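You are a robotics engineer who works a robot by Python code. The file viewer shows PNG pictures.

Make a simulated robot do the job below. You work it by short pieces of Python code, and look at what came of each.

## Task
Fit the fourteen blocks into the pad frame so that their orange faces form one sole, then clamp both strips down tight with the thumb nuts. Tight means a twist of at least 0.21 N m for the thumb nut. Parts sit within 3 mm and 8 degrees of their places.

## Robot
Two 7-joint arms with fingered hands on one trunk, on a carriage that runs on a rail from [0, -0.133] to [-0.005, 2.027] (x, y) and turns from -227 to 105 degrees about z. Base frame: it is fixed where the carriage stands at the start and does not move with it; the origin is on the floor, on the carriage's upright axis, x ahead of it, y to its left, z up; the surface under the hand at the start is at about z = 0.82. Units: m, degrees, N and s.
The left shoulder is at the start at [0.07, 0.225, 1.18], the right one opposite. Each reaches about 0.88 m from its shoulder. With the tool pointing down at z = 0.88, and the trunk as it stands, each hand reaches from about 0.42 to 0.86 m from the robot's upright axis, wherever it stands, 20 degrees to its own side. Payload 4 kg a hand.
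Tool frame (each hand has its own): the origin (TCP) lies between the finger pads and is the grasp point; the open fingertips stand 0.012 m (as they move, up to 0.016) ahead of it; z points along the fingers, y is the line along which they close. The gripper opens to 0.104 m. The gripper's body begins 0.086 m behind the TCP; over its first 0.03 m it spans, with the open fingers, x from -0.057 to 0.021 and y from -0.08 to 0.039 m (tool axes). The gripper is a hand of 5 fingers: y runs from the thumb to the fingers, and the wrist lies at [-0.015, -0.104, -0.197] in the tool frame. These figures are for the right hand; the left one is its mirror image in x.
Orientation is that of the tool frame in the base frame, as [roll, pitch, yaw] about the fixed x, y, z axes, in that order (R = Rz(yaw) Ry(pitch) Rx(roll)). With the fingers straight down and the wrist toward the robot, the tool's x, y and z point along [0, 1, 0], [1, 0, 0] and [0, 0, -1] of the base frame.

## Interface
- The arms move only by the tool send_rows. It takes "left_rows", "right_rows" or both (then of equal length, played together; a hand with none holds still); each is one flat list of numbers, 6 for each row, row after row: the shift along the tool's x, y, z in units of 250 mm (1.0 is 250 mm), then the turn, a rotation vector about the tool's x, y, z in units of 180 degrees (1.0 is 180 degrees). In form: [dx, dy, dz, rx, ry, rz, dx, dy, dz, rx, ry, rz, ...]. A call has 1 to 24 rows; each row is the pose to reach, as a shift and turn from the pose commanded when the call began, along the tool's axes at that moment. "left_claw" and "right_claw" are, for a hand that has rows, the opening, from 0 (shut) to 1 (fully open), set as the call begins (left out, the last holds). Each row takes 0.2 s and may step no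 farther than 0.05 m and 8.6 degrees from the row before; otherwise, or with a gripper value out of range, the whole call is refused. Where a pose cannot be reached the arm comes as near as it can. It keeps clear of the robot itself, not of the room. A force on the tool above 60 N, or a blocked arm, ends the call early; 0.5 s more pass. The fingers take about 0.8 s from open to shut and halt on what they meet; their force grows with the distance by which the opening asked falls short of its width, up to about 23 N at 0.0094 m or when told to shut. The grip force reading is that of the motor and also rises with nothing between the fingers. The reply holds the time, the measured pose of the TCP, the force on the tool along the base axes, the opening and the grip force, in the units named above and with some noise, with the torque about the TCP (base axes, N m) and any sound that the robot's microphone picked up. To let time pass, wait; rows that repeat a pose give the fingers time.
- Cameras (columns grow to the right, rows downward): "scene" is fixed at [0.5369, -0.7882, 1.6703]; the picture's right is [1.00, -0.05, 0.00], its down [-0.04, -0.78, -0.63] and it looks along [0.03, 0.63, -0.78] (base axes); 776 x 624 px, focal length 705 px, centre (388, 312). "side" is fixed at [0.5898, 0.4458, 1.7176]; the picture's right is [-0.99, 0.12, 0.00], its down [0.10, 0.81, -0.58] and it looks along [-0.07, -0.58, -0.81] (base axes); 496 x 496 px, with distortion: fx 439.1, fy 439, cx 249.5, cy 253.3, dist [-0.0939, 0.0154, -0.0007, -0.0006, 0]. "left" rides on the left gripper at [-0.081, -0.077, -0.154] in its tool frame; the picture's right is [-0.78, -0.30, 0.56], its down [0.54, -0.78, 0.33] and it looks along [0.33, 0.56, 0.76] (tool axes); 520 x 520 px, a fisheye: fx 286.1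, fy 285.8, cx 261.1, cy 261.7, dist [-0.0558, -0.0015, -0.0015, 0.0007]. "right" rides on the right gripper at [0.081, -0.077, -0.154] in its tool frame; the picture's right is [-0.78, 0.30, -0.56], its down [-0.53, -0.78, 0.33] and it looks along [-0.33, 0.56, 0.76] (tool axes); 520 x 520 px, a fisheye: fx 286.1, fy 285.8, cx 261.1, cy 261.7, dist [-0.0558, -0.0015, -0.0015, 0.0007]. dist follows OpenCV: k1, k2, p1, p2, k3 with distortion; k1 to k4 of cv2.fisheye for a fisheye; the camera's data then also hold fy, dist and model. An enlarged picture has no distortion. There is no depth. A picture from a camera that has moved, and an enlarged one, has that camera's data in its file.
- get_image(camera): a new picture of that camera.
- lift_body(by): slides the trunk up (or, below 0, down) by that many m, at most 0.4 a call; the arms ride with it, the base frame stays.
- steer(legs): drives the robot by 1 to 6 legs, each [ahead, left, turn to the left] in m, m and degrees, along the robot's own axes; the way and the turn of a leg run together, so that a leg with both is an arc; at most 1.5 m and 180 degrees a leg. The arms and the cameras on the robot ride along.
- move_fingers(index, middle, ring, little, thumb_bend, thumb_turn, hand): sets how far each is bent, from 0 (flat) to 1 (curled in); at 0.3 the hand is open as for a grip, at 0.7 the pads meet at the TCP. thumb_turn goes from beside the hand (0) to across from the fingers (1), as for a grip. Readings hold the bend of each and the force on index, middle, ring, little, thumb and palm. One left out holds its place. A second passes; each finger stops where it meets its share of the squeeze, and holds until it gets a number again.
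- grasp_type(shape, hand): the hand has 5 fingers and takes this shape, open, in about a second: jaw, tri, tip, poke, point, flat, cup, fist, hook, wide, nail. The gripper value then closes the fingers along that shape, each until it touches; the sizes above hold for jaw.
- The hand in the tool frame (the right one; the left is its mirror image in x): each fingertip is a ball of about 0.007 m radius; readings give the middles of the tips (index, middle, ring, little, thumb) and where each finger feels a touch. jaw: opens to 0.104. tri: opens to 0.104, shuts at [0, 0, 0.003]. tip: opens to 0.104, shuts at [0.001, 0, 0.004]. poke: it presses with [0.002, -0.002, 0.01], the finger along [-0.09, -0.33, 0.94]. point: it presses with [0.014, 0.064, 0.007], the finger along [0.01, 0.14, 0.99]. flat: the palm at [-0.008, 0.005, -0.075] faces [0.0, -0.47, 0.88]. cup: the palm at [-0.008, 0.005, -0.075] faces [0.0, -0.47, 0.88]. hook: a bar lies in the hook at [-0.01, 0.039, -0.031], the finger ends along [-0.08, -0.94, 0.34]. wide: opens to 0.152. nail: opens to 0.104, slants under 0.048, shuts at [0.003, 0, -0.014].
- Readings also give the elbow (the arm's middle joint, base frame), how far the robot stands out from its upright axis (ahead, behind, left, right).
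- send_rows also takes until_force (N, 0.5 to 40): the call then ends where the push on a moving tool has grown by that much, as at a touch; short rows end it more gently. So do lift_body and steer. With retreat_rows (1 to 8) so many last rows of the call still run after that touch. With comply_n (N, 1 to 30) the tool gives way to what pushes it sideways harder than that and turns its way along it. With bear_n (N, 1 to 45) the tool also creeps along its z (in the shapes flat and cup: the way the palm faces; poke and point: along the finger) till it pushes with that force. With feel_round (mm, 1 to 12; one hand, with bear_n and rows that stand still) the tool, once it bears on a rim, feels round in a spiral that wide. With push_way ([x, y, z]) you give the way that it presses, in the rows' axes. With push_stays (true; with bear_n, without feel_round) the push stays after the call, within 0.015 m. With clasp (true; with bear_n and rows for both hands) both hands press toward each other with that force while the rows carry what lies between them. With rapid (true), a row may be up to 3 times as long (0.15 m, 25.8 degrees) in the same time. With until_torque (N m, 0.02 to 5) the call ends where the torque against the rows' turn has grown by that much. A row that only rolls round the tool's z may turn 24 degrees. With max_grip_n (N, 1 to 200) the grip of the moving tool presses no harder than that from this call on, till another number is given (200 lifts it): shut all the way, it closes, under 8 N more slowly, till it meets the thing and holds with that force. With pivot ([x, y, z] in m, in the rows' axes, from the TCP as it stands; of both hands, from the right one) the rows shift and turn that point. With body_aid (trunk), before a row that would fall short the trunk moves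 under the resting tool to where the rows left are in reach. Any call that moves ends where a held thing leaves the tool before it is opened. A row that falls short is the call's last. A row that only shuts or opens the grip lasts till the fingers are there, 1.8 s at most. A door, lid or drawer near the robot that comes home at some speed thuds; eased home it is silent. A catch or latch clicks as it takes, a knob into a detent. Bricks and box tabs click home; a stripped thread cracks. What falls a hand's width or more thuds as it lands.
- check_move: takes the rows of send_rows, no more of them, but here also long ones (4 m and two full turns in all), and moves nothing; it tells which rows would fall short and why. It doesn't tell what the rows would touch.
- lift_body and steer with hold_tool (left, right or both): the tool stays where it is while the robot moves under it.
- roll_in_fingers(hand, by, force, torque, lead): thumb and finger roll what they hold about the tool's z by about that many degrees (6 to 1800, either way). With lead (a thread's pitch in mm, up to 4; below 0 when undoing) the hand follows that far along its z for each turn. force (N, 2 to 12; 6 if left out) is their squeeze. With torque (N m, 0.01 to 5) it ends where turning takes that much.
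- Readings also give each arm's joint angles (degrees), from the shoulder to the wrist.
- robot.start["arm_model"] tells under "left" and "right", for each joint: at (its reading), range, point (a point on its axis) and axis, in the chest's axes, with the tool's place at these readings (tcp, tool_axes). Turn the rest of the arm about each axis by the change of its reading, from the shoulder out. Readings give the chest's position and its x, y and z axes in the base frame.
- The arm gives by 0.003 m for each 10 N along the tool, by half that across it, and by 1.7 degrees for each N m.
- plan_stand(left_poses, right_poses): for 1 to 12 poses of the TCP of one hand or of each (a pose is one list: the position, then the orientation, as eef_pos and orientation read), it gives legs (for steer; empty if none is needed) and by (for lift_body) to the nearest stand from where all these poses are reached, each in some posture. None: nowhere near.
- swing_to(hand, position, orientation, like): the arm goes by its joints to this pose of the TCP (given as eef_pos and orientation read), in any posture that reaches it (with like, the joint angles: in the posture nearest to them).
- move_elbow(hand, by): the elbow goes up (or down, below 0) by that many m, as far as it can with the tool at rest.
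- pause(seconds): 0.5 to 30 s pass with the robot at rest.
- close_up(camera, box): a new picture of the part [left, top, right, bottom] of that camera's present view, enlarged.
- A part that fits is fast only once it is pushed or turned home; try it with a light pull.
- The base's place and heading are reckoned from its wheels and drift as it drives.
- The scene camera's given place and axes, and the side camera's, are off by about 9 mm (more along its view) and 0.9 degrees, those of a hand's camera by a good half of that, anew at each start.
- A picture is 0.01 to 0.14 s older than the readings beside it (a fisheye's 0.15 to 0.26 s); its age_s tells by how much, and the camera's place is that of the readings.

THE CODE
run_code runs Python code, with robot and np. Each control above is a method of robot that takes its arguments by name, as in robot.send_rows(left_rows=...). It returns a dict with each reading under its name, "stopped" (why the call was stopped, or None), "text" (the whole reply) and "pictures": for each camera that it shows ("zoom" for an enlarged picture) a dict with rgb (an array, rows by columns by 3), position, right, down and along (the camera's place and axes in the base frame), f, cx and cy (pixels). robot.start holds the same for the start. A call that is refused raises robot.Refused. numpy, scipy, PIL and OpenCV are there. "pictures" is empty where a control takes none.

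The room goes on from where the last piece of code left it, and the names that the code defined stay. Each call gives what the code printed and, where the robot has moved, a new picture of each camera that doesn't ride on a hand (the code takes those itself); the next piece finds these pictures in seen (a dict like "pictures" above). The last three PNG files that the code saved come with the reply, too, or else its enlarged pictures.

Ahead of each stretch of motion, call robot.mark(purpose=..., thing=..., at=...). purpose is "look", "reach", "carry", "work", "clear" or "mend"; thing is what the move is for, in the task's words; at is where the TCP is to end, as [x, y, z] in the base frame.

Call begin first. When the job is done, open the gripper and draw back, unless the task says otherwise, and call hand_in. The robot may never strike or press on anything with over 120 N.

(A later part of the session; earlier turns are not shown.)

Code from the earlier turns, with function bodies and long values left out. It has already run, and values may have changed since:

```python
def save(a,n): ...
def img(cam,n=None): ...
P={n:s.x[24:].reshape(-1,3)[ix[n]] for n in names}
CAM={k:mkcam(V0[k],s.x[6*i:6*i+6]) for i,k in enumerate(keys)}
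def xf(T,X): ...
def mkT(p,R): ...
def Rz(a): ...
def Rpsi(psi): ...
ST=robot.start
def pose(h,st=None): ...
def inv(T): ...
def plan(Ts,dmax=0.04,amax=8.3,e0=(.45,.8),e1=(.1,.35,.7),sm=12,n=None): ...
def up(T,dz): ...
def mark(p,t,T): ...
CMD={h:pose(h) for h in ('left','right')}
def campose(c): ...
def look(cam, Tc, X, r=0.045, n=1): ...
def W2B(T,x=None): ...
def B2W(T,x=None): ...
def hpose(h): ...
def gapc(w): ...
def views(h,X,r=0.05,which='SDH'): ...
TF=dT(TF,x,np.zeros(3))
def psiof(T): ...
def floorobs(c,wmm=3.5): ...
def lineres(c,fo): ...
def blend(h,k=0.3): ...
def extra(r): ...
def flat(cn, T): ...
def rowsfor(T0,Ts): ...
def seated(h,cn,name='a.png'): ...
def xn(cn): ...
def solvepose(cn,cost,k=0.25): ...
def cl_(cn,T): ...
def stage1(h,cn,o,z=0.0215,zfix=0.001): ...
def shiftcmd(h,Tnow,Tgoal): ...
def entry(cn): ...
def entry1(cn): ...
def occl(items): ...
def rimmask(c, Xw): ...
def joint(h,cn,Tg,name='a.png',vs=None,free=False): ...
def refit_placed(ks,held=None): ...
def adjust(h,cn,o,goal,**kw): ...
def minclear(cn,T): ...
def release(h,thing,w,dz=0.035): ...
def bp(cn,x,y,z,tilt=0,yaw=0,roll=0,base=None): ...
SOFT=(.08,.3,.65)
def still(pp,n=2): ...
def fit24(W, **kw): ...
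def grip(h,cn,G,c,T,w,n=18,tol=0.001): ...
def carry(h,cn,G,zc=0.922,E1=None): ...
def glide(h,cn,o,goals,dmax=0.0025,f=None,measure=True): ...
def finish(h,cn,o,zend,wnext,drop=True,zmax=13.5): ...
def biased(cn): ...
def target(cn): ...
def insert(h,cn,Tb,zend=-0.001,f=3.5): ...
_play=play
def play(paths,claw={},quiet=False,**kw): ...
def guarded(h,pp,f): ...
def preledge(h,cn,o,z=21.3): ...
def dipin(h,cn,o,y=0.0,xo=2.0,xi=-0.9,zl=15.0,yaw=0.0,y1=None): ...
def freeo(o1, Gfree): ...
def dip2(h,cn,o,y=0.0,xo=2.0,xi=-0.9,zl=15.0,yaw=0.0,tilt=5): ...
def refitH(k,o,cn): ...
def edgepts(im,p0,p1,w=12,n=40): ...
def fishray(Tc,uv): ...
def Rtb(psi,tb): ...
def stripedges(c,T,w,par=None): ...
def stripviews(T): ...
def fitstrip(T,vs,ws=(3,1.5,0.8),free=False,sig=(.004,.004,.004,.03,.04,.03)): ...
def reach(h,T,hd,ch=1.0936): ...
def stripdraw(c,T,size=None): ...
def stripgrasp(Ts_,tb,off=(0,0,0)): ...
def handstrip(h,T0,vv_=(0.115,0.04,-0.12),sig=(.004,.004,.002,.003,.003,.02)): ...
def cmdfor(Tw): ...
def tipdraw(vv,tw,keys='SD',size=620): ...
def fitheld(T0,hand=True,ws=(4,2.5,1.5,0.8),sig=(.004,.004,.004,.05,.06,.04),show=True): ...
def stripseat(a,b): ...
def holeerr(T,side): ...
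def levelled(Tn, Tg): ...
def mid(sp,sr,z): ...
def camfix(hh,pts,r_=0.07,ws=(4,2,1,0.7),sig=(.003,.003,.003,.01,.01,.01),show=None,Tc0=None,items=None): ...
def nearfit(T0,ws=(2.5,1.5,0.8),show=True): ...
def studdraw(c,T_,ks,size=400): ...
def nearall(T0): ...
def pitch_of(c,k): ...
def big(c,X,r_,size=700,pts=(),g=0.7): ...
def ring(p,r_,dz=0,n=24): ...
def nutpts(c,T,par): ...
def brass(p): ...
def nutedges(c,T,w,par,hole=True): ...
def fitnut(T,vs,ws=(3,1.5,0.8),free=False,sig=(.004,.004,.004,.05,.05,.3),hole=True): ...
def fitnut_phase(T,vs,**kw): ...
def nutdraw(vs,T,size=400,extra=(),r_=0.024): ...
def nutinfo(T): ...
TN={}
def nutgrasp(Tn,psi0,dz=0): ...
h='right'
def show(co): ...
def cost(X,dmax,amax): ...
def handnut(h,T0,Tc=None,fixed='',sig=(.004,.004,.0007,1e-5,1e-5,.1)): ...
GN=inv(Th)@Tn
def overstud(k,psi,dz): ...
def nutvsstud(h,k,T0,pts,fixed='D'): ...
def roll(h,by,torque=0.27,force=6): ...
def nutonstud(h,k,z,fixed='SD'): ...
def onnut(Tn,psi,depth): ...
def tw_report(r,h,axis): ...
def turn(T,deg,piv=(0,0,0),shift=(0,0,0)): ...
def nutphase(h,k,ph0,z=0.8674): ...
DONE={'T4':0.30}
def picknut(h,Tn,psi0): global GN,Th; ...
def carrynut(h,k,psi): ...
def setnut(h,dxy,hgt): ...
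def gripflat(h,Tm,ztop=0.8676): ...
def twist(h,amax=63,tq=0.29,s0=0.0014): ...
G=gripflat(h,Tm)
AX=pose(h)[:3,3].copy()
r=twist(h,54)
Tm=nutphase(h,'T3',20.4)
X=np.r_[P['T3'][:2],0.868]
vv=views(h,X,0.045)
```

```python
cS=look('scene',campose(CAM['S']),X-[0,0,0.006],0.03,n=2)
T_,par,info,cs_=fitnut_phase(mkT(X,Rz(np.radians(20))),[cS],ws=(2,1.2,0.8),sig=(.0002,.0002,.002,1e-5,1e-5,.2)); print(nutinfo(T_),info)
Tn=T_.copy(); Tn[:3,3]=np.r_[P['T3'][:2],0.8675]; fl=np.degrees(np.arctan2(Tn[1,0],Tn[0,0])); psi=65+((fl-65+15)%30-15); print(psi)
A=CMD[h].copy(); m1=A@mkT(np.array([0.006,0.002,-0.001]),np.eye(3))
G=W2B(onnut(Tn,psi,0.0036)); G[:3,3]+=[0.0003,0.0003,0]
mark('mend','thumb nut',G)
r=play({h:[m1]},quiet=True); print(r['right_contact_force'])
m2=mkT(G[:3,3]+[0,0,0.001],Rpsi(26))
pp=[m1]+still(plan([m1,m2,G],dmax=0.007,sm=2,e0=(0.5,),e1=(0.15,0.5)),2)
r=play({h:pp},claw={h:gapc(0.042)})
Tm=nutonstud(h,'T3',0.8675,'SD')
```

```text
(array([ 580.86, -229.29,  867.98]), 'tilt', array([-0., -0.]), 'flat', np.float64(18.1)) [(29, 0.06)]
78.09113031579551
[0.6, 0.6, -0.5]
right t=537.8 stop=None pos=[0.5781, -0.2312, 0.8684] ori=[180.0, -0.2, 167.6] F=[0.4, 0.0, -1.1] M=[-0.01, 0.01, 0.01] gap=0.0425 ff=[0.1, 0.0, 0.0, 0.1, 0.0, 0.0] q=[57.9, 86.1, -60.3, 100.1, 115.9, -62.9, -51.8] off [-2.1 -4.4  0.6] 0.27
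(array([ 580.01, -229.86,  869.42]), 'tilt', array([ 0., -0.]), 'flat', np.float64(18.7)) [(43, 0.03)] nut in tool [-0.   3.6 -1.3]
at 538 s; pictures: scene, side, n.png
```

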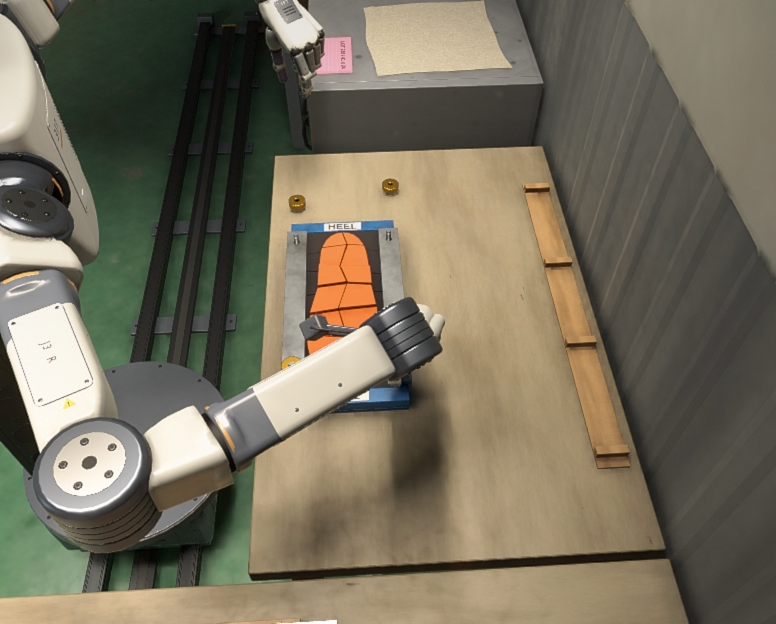

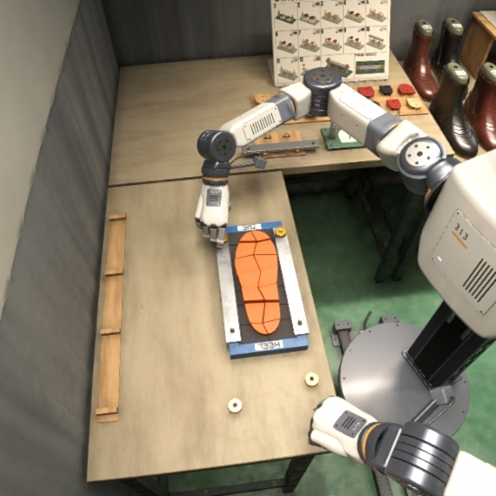

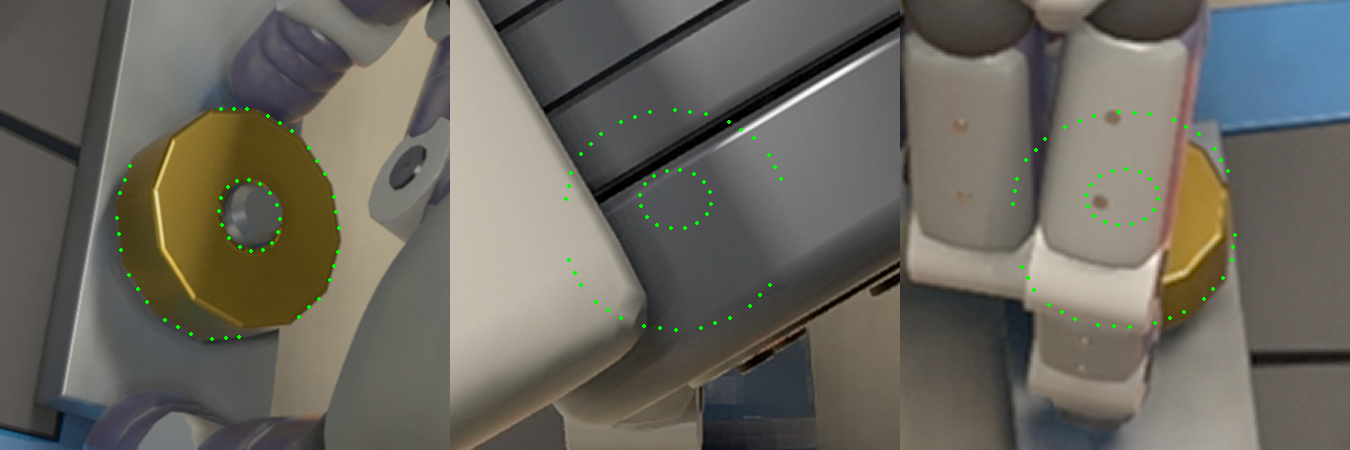

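```python
CMD[h]=mkT(pose(h)[:3,3],Rpsi(77.8))
G=CMD[h]@mkT(np.array([-0.0004,0.0038,0.0007]),np.eye(3))
mark('work','thumb nut',G)
r=play({h:[G]},quiet=True)
r=play({h:[G]},claw={h:0.0},max_grip_n=200,quiet=True); AX=0.5*(pose(h)[:3,3]+G[:3,3]); M0,F0=tw_report(r,h,AX)
def step(h,deg,sx=0.0,sy=0.0):
    A=CMD[h].copy(); n=max(2,int(np.ceil(deg/4))); fr=np.r_[np.linspace(0,0.94,n+1)[1:],1.0]
    pp=[turn(A,deg*f_)@mkT(np.array([sx*f_,sy*f_,0]),np.eye(3)) for f_ in fr]
    r=_play({h:still(pp,2)},{},True); return tw_report(r,h,AX)
d_=float(np.clip((0.22-M0)/0.012,5,18))
M1,F1=step(h,d_,sx=0.00006*d_+float(np.clip(F0[0]/2800,-.001,.001)))
Tm=nutphase(h,'T3',18.5)
```

```text
t 539.8 psi 77.5 z 0.8663 Mz -0.08 M about stud -0.08 F tool [-0.1  0.5 -0. ] axis in tool [ 0.4 -1.1] ff [18.6  0.1 17.3] gap 0.0247 
   tips [[0.7, 17.9, 4.0], [0.8, -19.1, 3.1]] touch [[0.0019, 0.0142, 0.0042], None, None, None, [0.0006, -0.0159, 0.0034]] None
t 542.0 psi 60.0 z 0.8665 Mz 0.09 M about stud 0.091 F tool [ 1.4  1.1 -0.2] axis in tool [-0.3 -1.1] ff [21.1  0.  19.9] gap 0.0207 
   tips [[2.8, 16.8, 4.3], [-3.2, -18.7, 2.1]] touch [[0.003, 0.0143, 0.0042], None, None, None, [-0.0024, -0.0142, 0.0024]] None
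  nut (array([ 582.22, -229.01,  867.82]), 'tilt', array([-0., -0.]), 'flat', np.float64(18.1)) [(38, 0.03)]
at 542 s; pictures: scene, side, n.png
```

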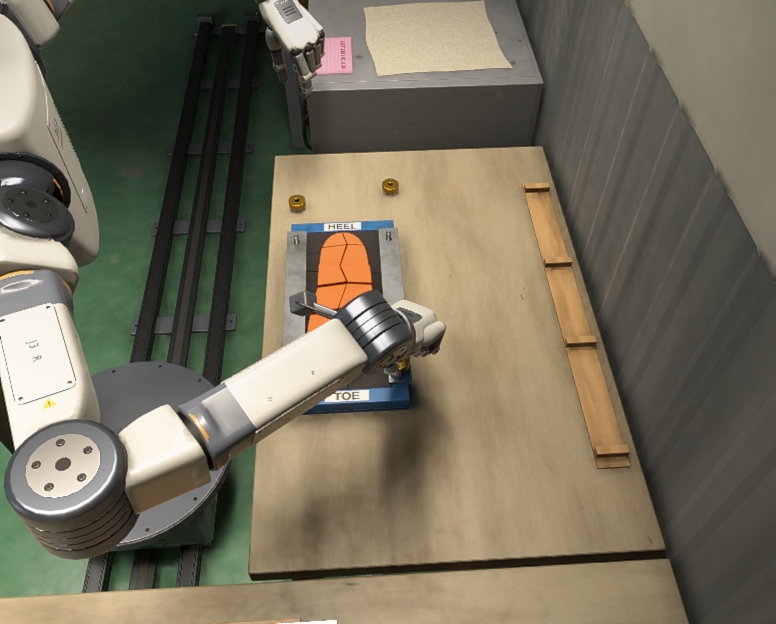

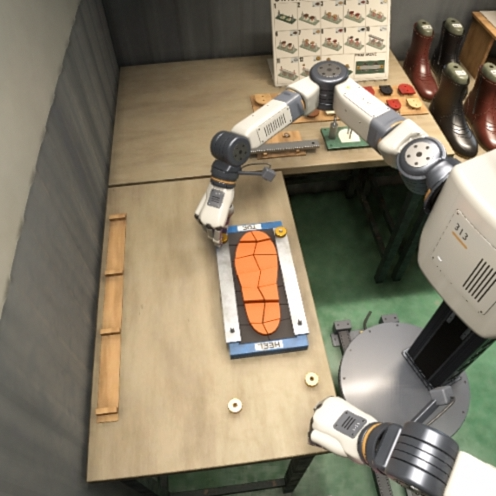

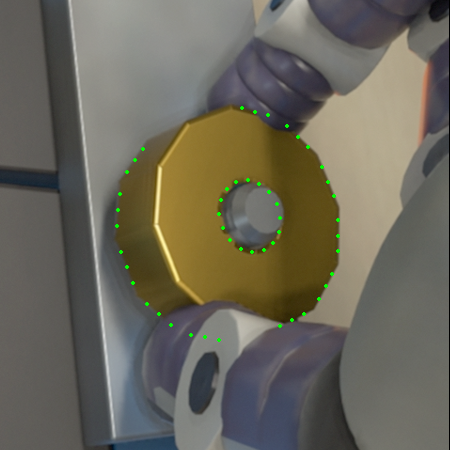

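```python
M1,F1=step(h,13,sx=0.0009,sy=0.0002)
Tm=nutphase(h,'T3',18.1)
if M1<0.28:
    d_=float(np.clip((0.31-M1)/0.011,4,11)); M1,F1=step(h,d_,sx=0.00004*d_+float(np.clip(F1[0]/4000,-.001,.001)))
    Tm=nutphase(h,'T3',18.1)
```

```text
t 543.9 psi 47.2 z 0.8671 Mz 0.39 M about stud 0.387 F tool [-2.   1.8 -0.2] axis in tool [-1.4 -0.2] ff [27.   0.  26.9] gap 0.0194 
   tips [[-0.2, 17.2, 4.0], [-3.0, -20.2, 2.1]] touch [[-0.0015, 0.0129, 0.004], None, None, None, [-0.0011, -0.0153, 0.0017]] None
  nut (array([ 580.54, -228.66,  868.33]), 'tilt', array([-0., -0.]), 'flat', np.float64(11.7)) [(39, 0.03)]
at 544 s; pictures: scene, side, n.png
```

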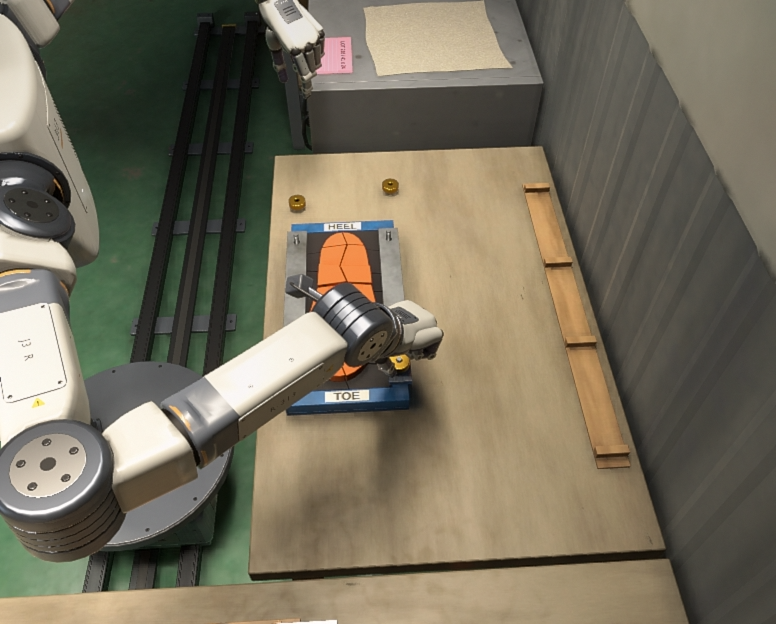

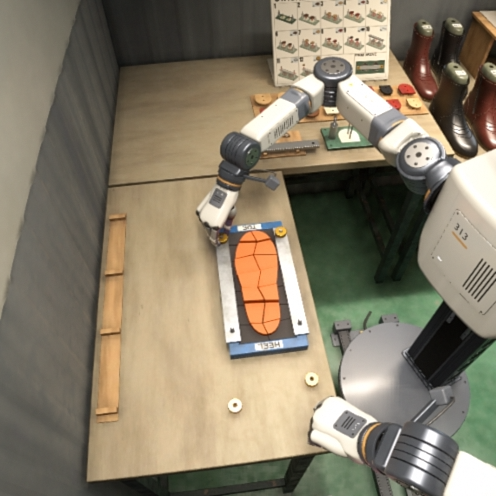

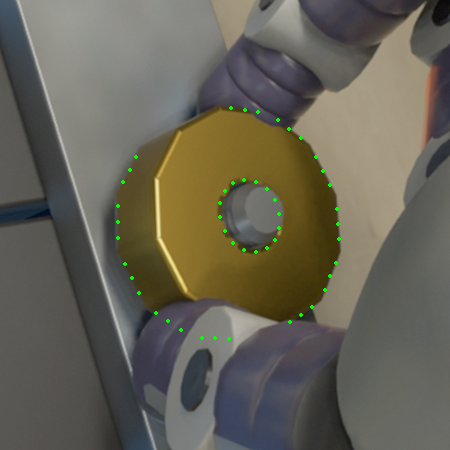

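```python
print([l for l in ST['text'].split('\n') if not l.startswith(('left','right','chest','stands','robot x','trunk','clock'))])
DONE['T3']=0.39
A=CMD[h].copy(); U=up(A,0.024); mark('clear','thumb nut',U)
r=play({h:[A,up(A,0.004),up(A,0.013),U]},claw={h:gapc(0.042)},max_grip_n=8,quiet=True)
for ps in (-30,-60,-90,-120): print(ps,reach('left',mkT(np.r_[P['T1'][:2],0.867],Rpsi(ps)),19.6)[1:],reach('left',mkT(np.r_[P['T2'][:2],0.867],Rpsi(ps+20)),19.6)[1:])
h='left'
G=W2B(nutgrasp(TN['N1'],-58,0.023)); A=CMD[h].copy(); m2=up(G,0.03); m2[:3,3]+=[0.001,0.012,0]
pl=plan([A,m2,G],dmax=0.028,e1=SOFT)
Ar=CMD['right'].copy(); Pr=mkT(np.array([0.58,-0.47,0.95]),Rpsi(50)); mr=Ar.copy(); mr[:3,3]+=[0,-0.03,0.025]
pr=plan([Ar,mr,Pr],dmax=0.04,n=len(pl)); print(len(pl),len(pr))
mark('reach','thumb nut',up(G,-0.022))
r=play({'left':still(pl),'right':still(pr)},claw={'left':gapc(0.0415)})
Tn,vs=handnut(h,TN['N1'],sig=(.004,.004,1e-6,1e-5,1e-5,.1)); print(np.round((Tn[:3,3]-TN['N1'][:3,3])*1e3,1))
Th=B2W(hpose(h)); print('nut in tool',np.round(xf(inv(Th),Tn[:3,3])*1e3,1),ST['left_fingertips'])
save(nutdraw(vs,Tn,400,r_=0.035),'n.png')
```

```text
[]
-30 (0.0, 29) (0.0, 22)
-60 (0.0, 36) (0.0, 25)
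-90 (0.0, 34) (0.0, 22)
-120 (0.0, 27) (0.0, 12)
10 10
left t=548.2 stop=None pos=[0.4272, 0.1433, 0.8579] ori=[-180.0, 0.2, 31.6] F=[-0.3, -0.1, -0.6] M=[0.0, 0.01, 0.02] gap=0.0406 ff=[0.1, 0.1, 0.1, 0.1, 0.0, 0.0] q=[93.9, 34.8, -100.6, 113.3, 89.7, -44.1, 0.4] off [ 0.9 -1.1  2. ] 0.18
right t=548.2 stop=None pos=[0.5801, -0.4686, 0.9498] ori=[180.0, 0.0, 139.6] F=[0.2, 0.7, -0.2] M=[-0.03, 0.05, 0.01] gap=0.0442 ff=[0.1, 0.0, 0.0, 0.0, 0.0, 0.0] q=[65.7, 103.0, -62.9, 79.0, 124.8, -72.2, -56.2] off [ 0.1  1.4 -0.2] 0.4
(array([425.88, 140.27, 833.8 ]), 'tilt', array([-0., -0.]), 'flat', np.float64(2.3)) [(49, 0.09)] 0.104
[ 0.1 -0.3  0. ]
nut in tool [-0.1 -0.6 23.4] [[0.0004, 0.0281, 0.0037], [0.0081, -0.0042, -0.0472], [0.025, -0.0068, -0.0555], [0.036, -0.0083, -0.0609], [0.0006, -0.0288, 0.0026]]
at 548 s; pictures: scene, side, n.png
```

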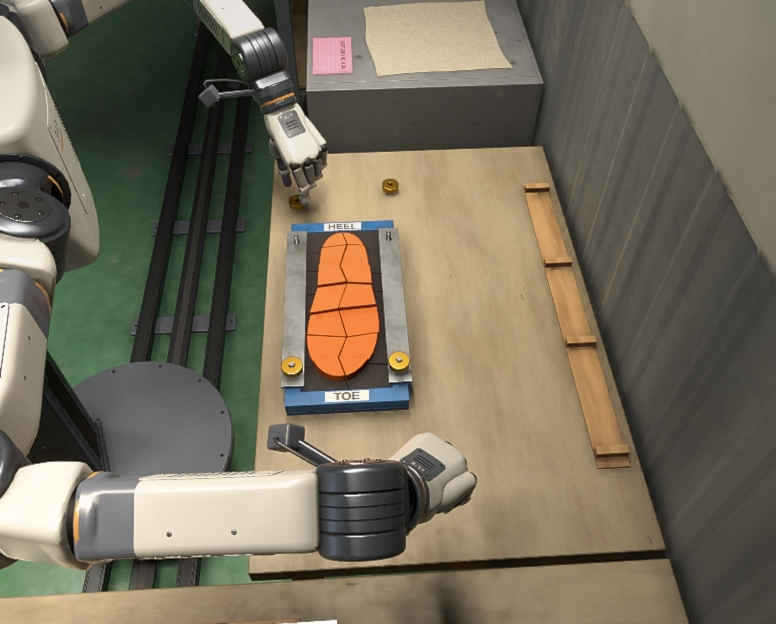

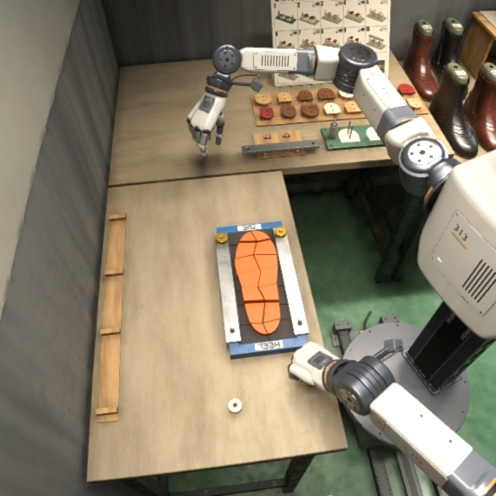

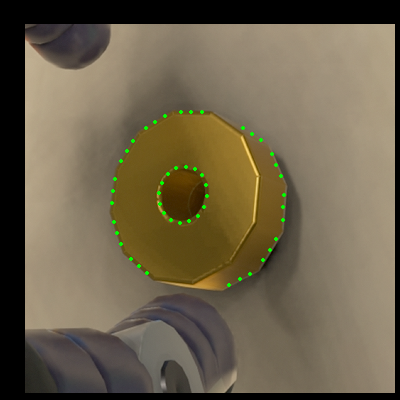

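```python
PC=np.array([0.0004,0,0.0034])
Tn=picknut(h,Tn,-58)
r=carrynut(h,'T1',-45)
img(h,'r0.png')
HEELPTS=[xf(TF,[0.0,0.09,0.03]),xf(TF,[0.0,0.015,0.03])]
Tn,Tn1=nutvsstud(h,'T1',B2W(hpose(h))@GN,HEELPTS,fixed='SD')
```

```text
left t=549.9 stop=None pos=[0.4246, 0.1448, 0.8337] ori=[-180.0, 0.2, 31.6] F=[0.4, -0.1, 0.2] M=[-0.01, 0.01, 0.02] gap=0.0406 ff=[0.0, 0.0, 0.1, 0.0, 0.0, 0.0] q=[91.3, 34.7, -102.0, 113.0, 86.3, -42.3, 0.9] off [-1.2  0.6  0.6] 0.41
left t=551.4 stop=None pos=[0.4247, 0.1449, 0.8337] ori=[-180.0, 0.2, 31.6] F=[0.5, 0.8, -1.1] M=[-0.01, -0.03, -0.02] gap=0.0201 ff=[8.3, 0.0, 0.0, 0.1, 8.3, 0.1] q=[91.3, 34.7, -102.0, 113.0, 86.3, -42.3, 0.9] off [-0.8  0.5  0.5] 0.29
[[-0.0009, 0.0141, 0.0042], [0.0081, -0.0041, -0.0526], [0.025, -0.0088, -0.0608], [0.0357, -0.0077, -0.067], [0.0003, -0.0232, 0.0031]] [[-0.0001, 0.0121, 0.004], None, None, None, [-0.001, -0.0164, 0.0033]]
(array([424.54, 143.26, 833.8 ]), 'tilt', array([-0., -0.]), 'flat', np.float64(3.2)) [(46, 0.11)] 0.171
nut in tool [ 1.3 -2.  -0.3]
left t=554.0 stop=None pos=[0.4333, 0.0194, 0.8921] ori=[179.9, -0.3, 44.8] F=[-0.8, 0.8, -0.3] M=[-0.03, -0.02, 0.03] gap=0.0201 ff=[8.3, 0.1, 0.1, 0.0, 8.3, 0.0] q=[98.6, 14.4, -98.5, 112.4, 70.6, -51.2, 42.5] off [ 1.1 -1.   2. ] 0.26
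left cam shift [ 3.36  1.51  0.98  0.34 -0.76  0.12] 248 0.14
by grasp [ 1.5 -0.8  4.1]
(array([431.33,  18.56, 891.24]), 'tilt', array([-1.3,  0.1]), 'flat', np.float64(16.1)) [(46, 0.13), (36, 0.22), (16, 0.17)] collar - stud tip [ 0.3 -0.8  5.8]
at 554 s; pictures: scene, side, r0.png, n.png
```

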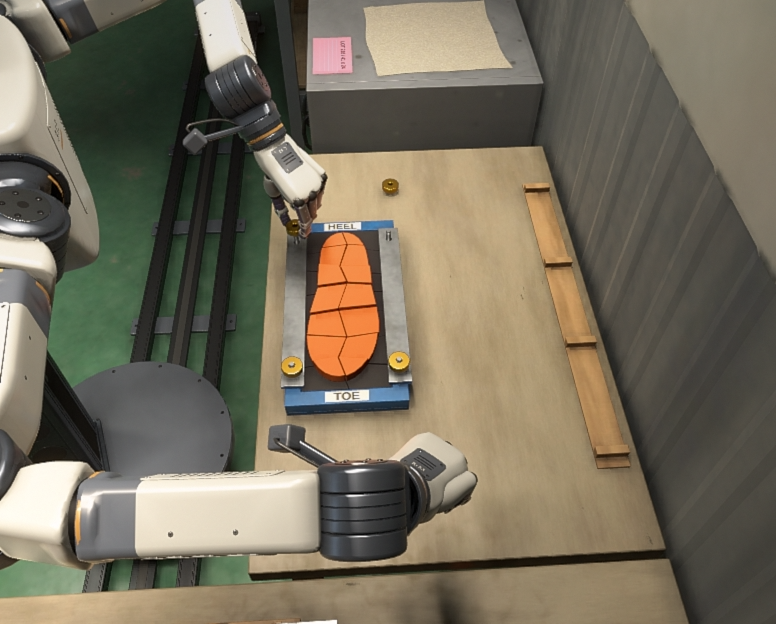

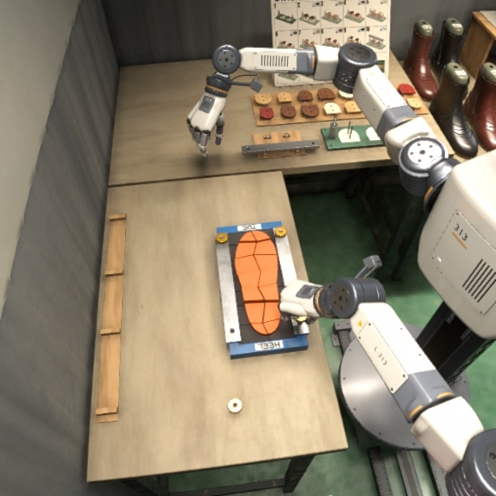

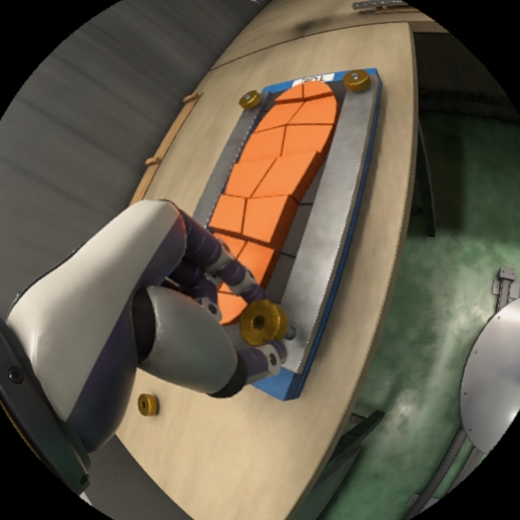

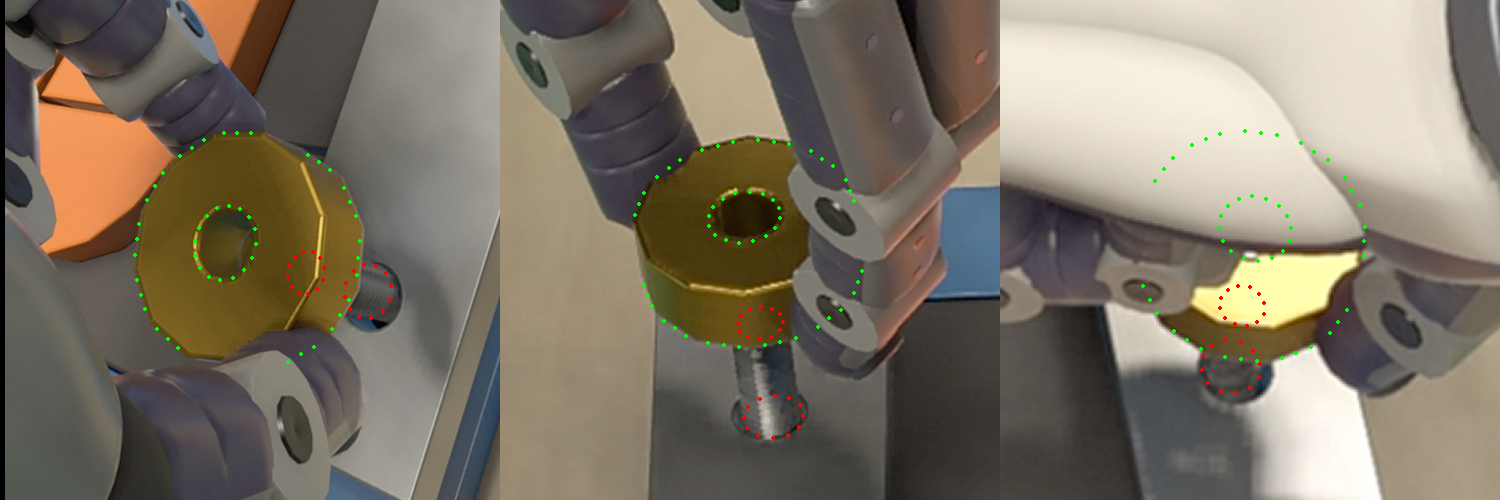

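```python
r=setnut(h,(-0.0002,0.0006),0.0055)
Tn,Tn1=nutvsstud(h,'T1',up(Tn,-0.018),HEELPTS,fixed='SD')
```

```text
left t=557.6 stop=stopped in row 16 (left hand): the force on the tool changed by as much as was asked; the commanded pose now lies on the row's line, as far along as the tool got pos=[0.4329, 0.0208, 0.8729] ori=[179.9, -0.3, 44.8] F=[0.2, 0.4, -1.2] M=[0.01, 0.01, -0.01] gap=0.0201 ff=[8.5, 0.0, 0.1, 0.0, 8.2, 0.0] q=[96.6, 14.4, -99.7, 112.4, 67.7, -50.6, 43.3] off [0.6 0.1 2.5] 0.18
dz -0.0185 [[0.0009, 0.0105, 0.0049], None, None, None, [-0.0012, -0.0164, 0.0031]]
left cam shift [-0.76 -0.82 -0.65 -0.25  0.21  0.32] 233 0.14
by grasp [  0.8   0.6 -11.9]
(array([431.39,  19.21, 873.22]), 'tilt', array([-2.7, -0.4]), 'flat', np.float64(17.5)) [(41, 0.08), (38, 0.12), (16, 0.25)] collar - stud tip [  0.7  -0.  -12.2]
at 558 s; pictures: scene, side, n.png
```

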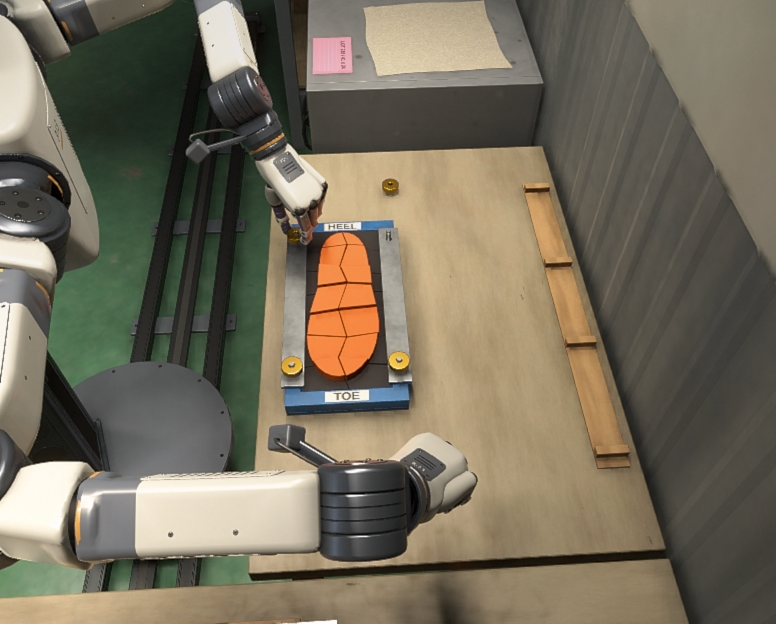

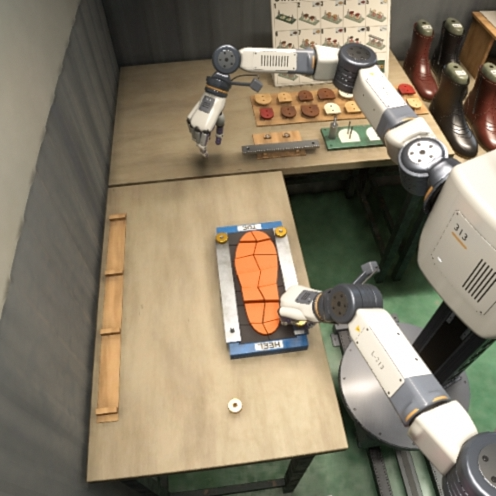

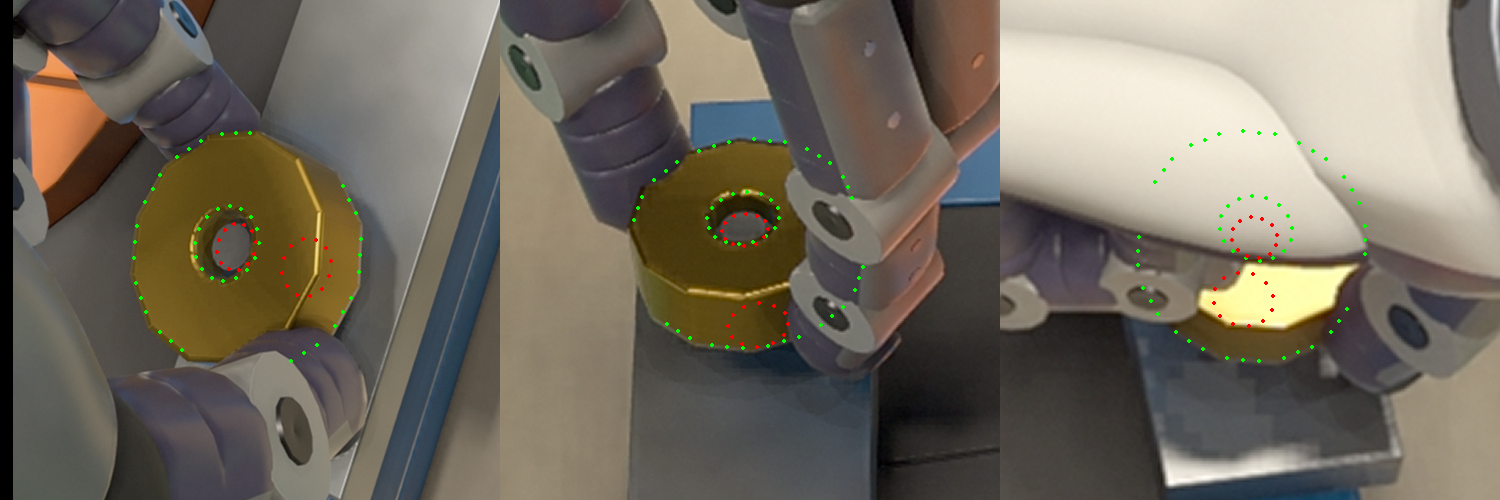

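```python
mark('work','thumb nut',up(CMD[h],-0.0056))
r=roll(h,1180,torque=0.1)
def nut3(h,k,z,fixed='SD',ph=None):
    X=np.r_[P[k][:2],z]; vs=[look({'S':'scene','D':'side'}[q],campose(CAM[q]),X-[0,0,0.006],0.03) for q in fixed]
    T_,par,info,cs_=fitnut_phase(mkT(X,np.eye(3)),vs,ws=(2,1.2,0.8),sig=(.0003,.0003,.002,.02,.02,.2)); print('fixed cams',nutinfo(T_),info); return T_
Tf=nut3(h,'T1',0.869)
Tm=nutonstud(h,'T1',Tf[2,3],'SD')
```

```text
None
['clock: 616.9', 'left_eef_pos: [0.4331, 0.0206, 0.8692]', 'left_orientation: [179.9, -0.3, 44.8]', 'left_contact_force: [-0.3, -0.8, 0.4]', 'left_moment: [0.0, 0.02, -0.01]', 'left_finger_gap: 0.0291', 'left_grasp_force: 0.0', 'left_finger forces: [0.1, 0.1, 0.0, 0.1, 0.1, 0.0]', 'left_fingertips: [[-0.0033, 0.0203, 0.0053], [0.0076, -0.0034, -0.0513], [0.0253, -0.0057, -0.0596], [0.0368, -0.0071, -0.0653], [0.0011, -0.0257, 0.0034]]', 'left_joint angles: [96.1, 14.4, -100.0, 112.5, 67.0, -50.4, 43.6]', 'fingers rolled: 1170.0', 'strokes: 30']
fixed cams (array([431.18,  19.3 , 868.07]), 'tilt', array([1.1, 0.3]), 'flat', np.float64(7.6)) [(31, 0.07), (16, 0.08)]
(array([430.95,  18.55, 870.25]), 'tilt', array([0., 0.]), 'flat', np.float64(6.8)) [(44, 0.05)] nut in tool [-0.5 -2.6 -1.2]
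at 617 s; pictures: scene, side, n.png
```

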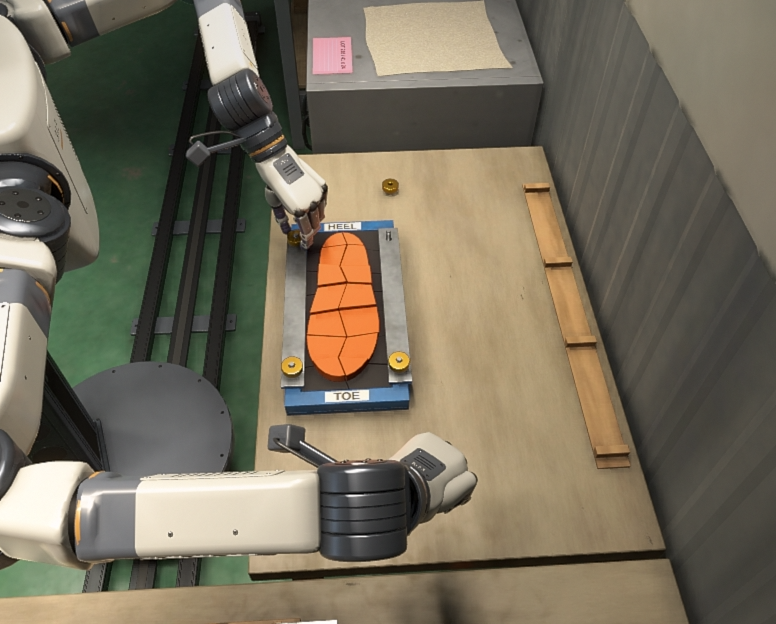

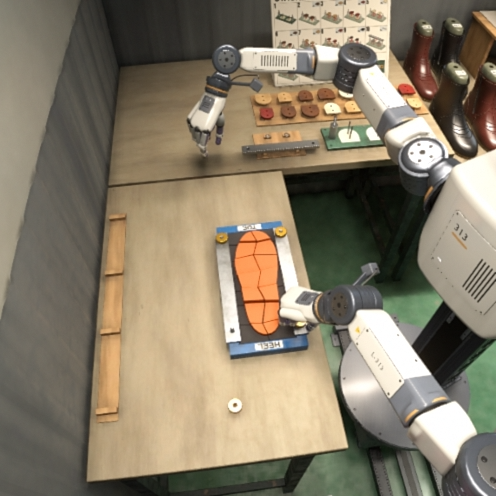

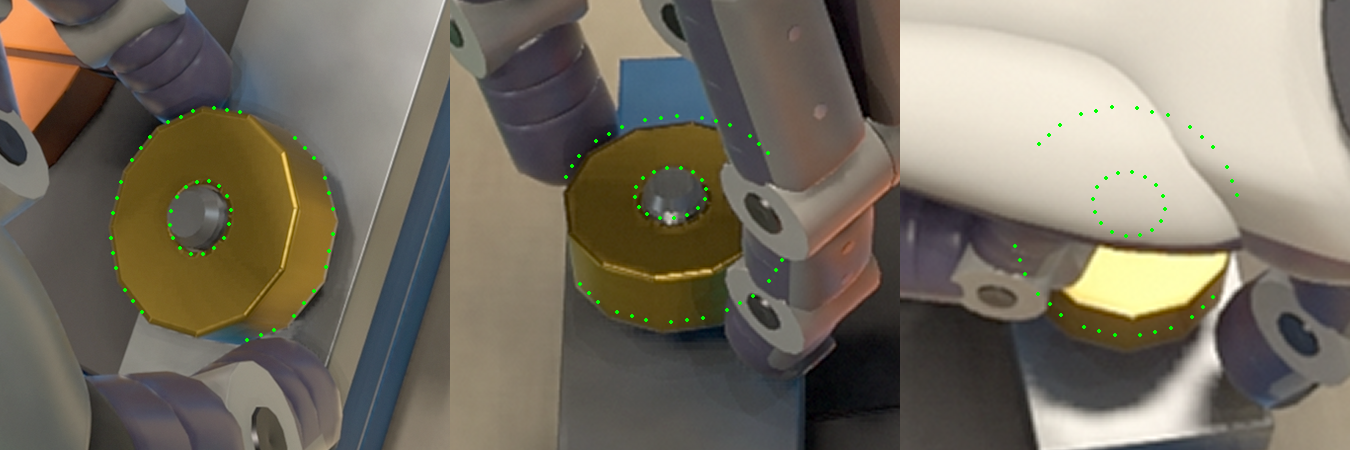

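```python
r=roll(h,540,torque=0.1)
Tf=nut3(h,'T1',0.8676)
Tm=nutonstud(h,'T1',0.8676,'SD')
```

```text
the twist at the wrist rose to the torque asked for
['clock: 648.1', 'left_eef_pos: [0.4352, 0.0212, 0.8717]', 'left_orientation: [-179.7, -0.4, 13.4]', 'left_contact_force: [-0.1, 0.6, -0.6]', 'left_mean force: [-0.1, 0.08, 0.1]', 'left_moment: [0.0, -0.05, 0.03]', 'left_finger_gap: 0.0332', 'left_grasp_force: 0.3', 'left_finger forces: [0.0, 0.0, 0.0, 0.1, 0.0, 0.0]', 'left_fingertips: [[-0.0001, 0.0255, 0.0049], [0.009, -0.004, -0.0482], [0.0248, -0.0076, -0.0559], [0.0364, -0.0089, -0.0626], [-0.0002, -0.0253, 0.0041]]', 'left_joint angles: [91.6, 15.0, -95.2, 102.2, 97.3, -48.8, -12.1]', 'fingers rolled: 196.0', 'strokes: 8', 'stopped: the twist at the wrist rose to the torque asked for']
fixed cams (array([431.21,  19.35, 868.05]), 'tilt', array([ 0.1, -0.1]), 'flat', np.float64(24.5)) [(12, 0.02), (9, 0.05)]
(array([432.47,  18.95, 870.75]), 'tilt', array([0., 0.]), 'flat', np.float64(25.0)) [(43, 0.04)] nut in tool [-2.4 -1.9  0.8]
at 648 s; pictures: scene, side, n.png
```

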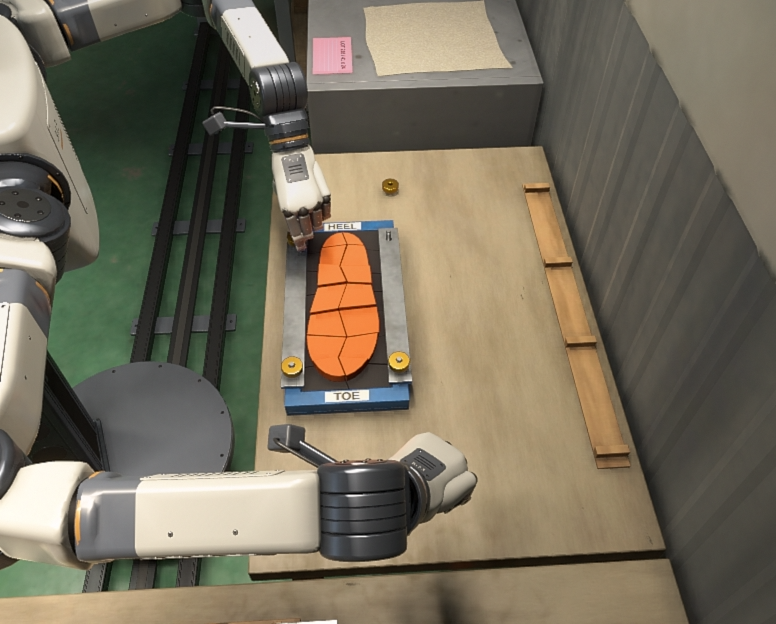

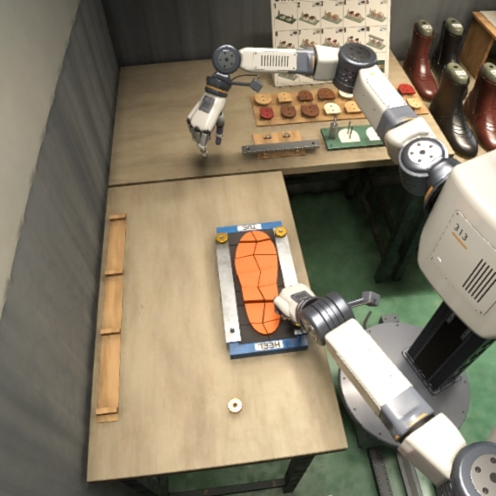

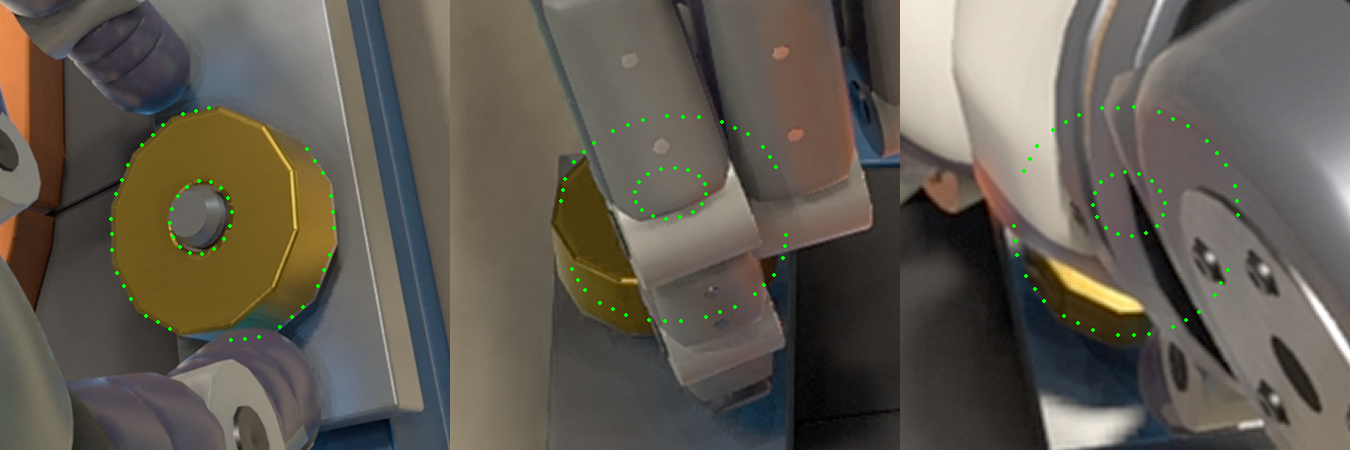

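```python
G=CMD[h]@mkT(np.array([-0.0013,-0.0005,0.0035]),np.eye(3)); G=mkT(G[:3,3],Rpsi(-65.3))
mark('work','thumb nut',G)
r=play({h:still(plan([CMD[h],G],amax=6,e0=(),e1=(0.4,)),1)},quiet=True)
r=play({h:[CMD[h]]},claw={h:0.0},max_grip_n=200,quiet=True); AX=0.5*(pose(h)[:3,3]+CMD[h][:3,3]); M0,F0=tw_report(r,h,AX)
d_=float(np.clip((0.2-M0)/0.013,5,16))
M1,F1=step(h,d_,sx=0.00005*d_+float(np.clip(F0[0]/2800,-.001,.001)))
Tm=nutphase(h,'T1',25)
```

```text
t 650.5 psi -65.0 z 0.8675 Mz 0.03 M about stud 0.03 F tool [ 0.4  0.1 -0.1] axis in tool [0.2 0.2] ff [22.5  0.  22.5] gap 0.0184 
   tips [[0.0, 15.6, 5.0], [-1.1, -20.0, 2.9]] touch [[-0.0007, 0.0122, 0.0044], None, None, None, [0.0, -0.0156, 0.0026]] None
t 652.2 psi -77.7 z 0.8677 Mz 0.23 M about stud 0.228 F tool [2.3 0.1 0.2] axis in tool [-1.4  1. ] ff [24.1  0.  23. ] gap 0.0181 
   tips [[0.0, 15.6, 5.0], [-3.2, -19.9, 2.3]] touch [[-0.0006, 0.0137, 0.0041], None, None, None, [-0.0028, -0.0154, 0.0022]] None
  nut (array([430.79,  19.98, 870.23]), 'tilt', array([ 0., -0.]), 'flat', np.float64(22.2)) [(40, 0.05)]
at 652 s; pictures: scene, side, n.png
```

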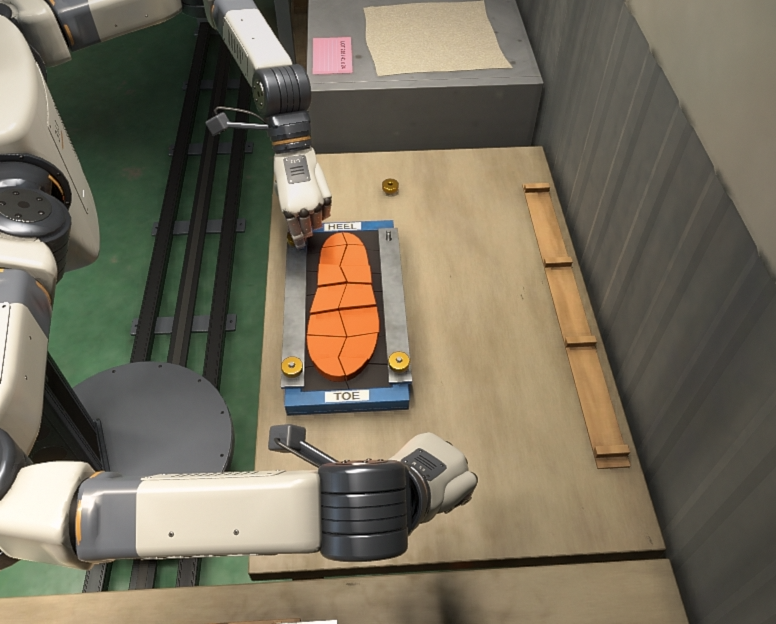

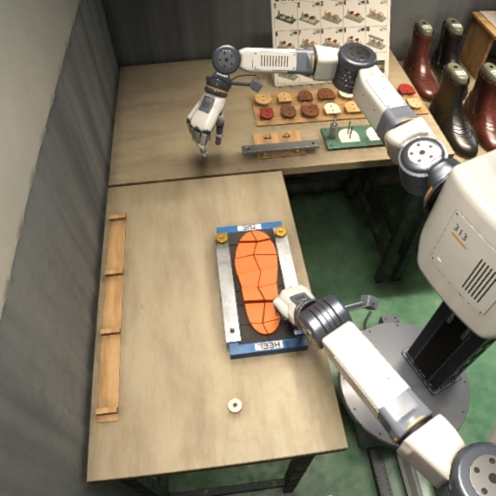

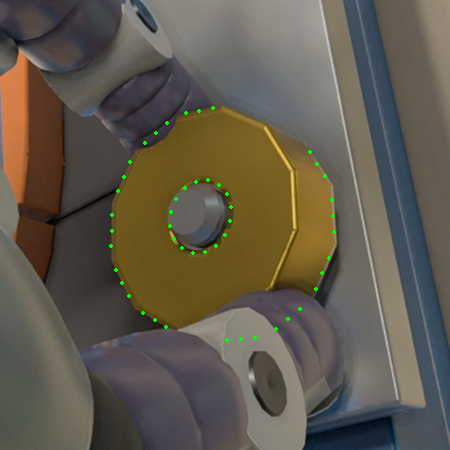

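```python
M1,F1=step(h,9,sx=0.0009)
Tm=nutphase(h,'T1',18)
```

```text
t 654.2 psi -86.7 z 0.8679 Mz 0.36 M about stud 0.36 F tool [-0.6  0.6  0.2] axis in tool [-1.1  1. ] ff [26.   0.  24.3] gap 0.0181 
   tips [[0.1, 17.6, 3.3], [-3.2, -19.9, 2.3]] touch [[-0.0015, 0.0131, 0.0049], None, None, None, [-0.0017, -0.0163, 0.003]] None
  nut (array([430.77,  20.38, 870.56]), 'tilt', array([ 0., -0.]), 'flat', np.float64(14.3)) [(39, 0.07)]
at 654 s; pictures: scene, side, n.png
```

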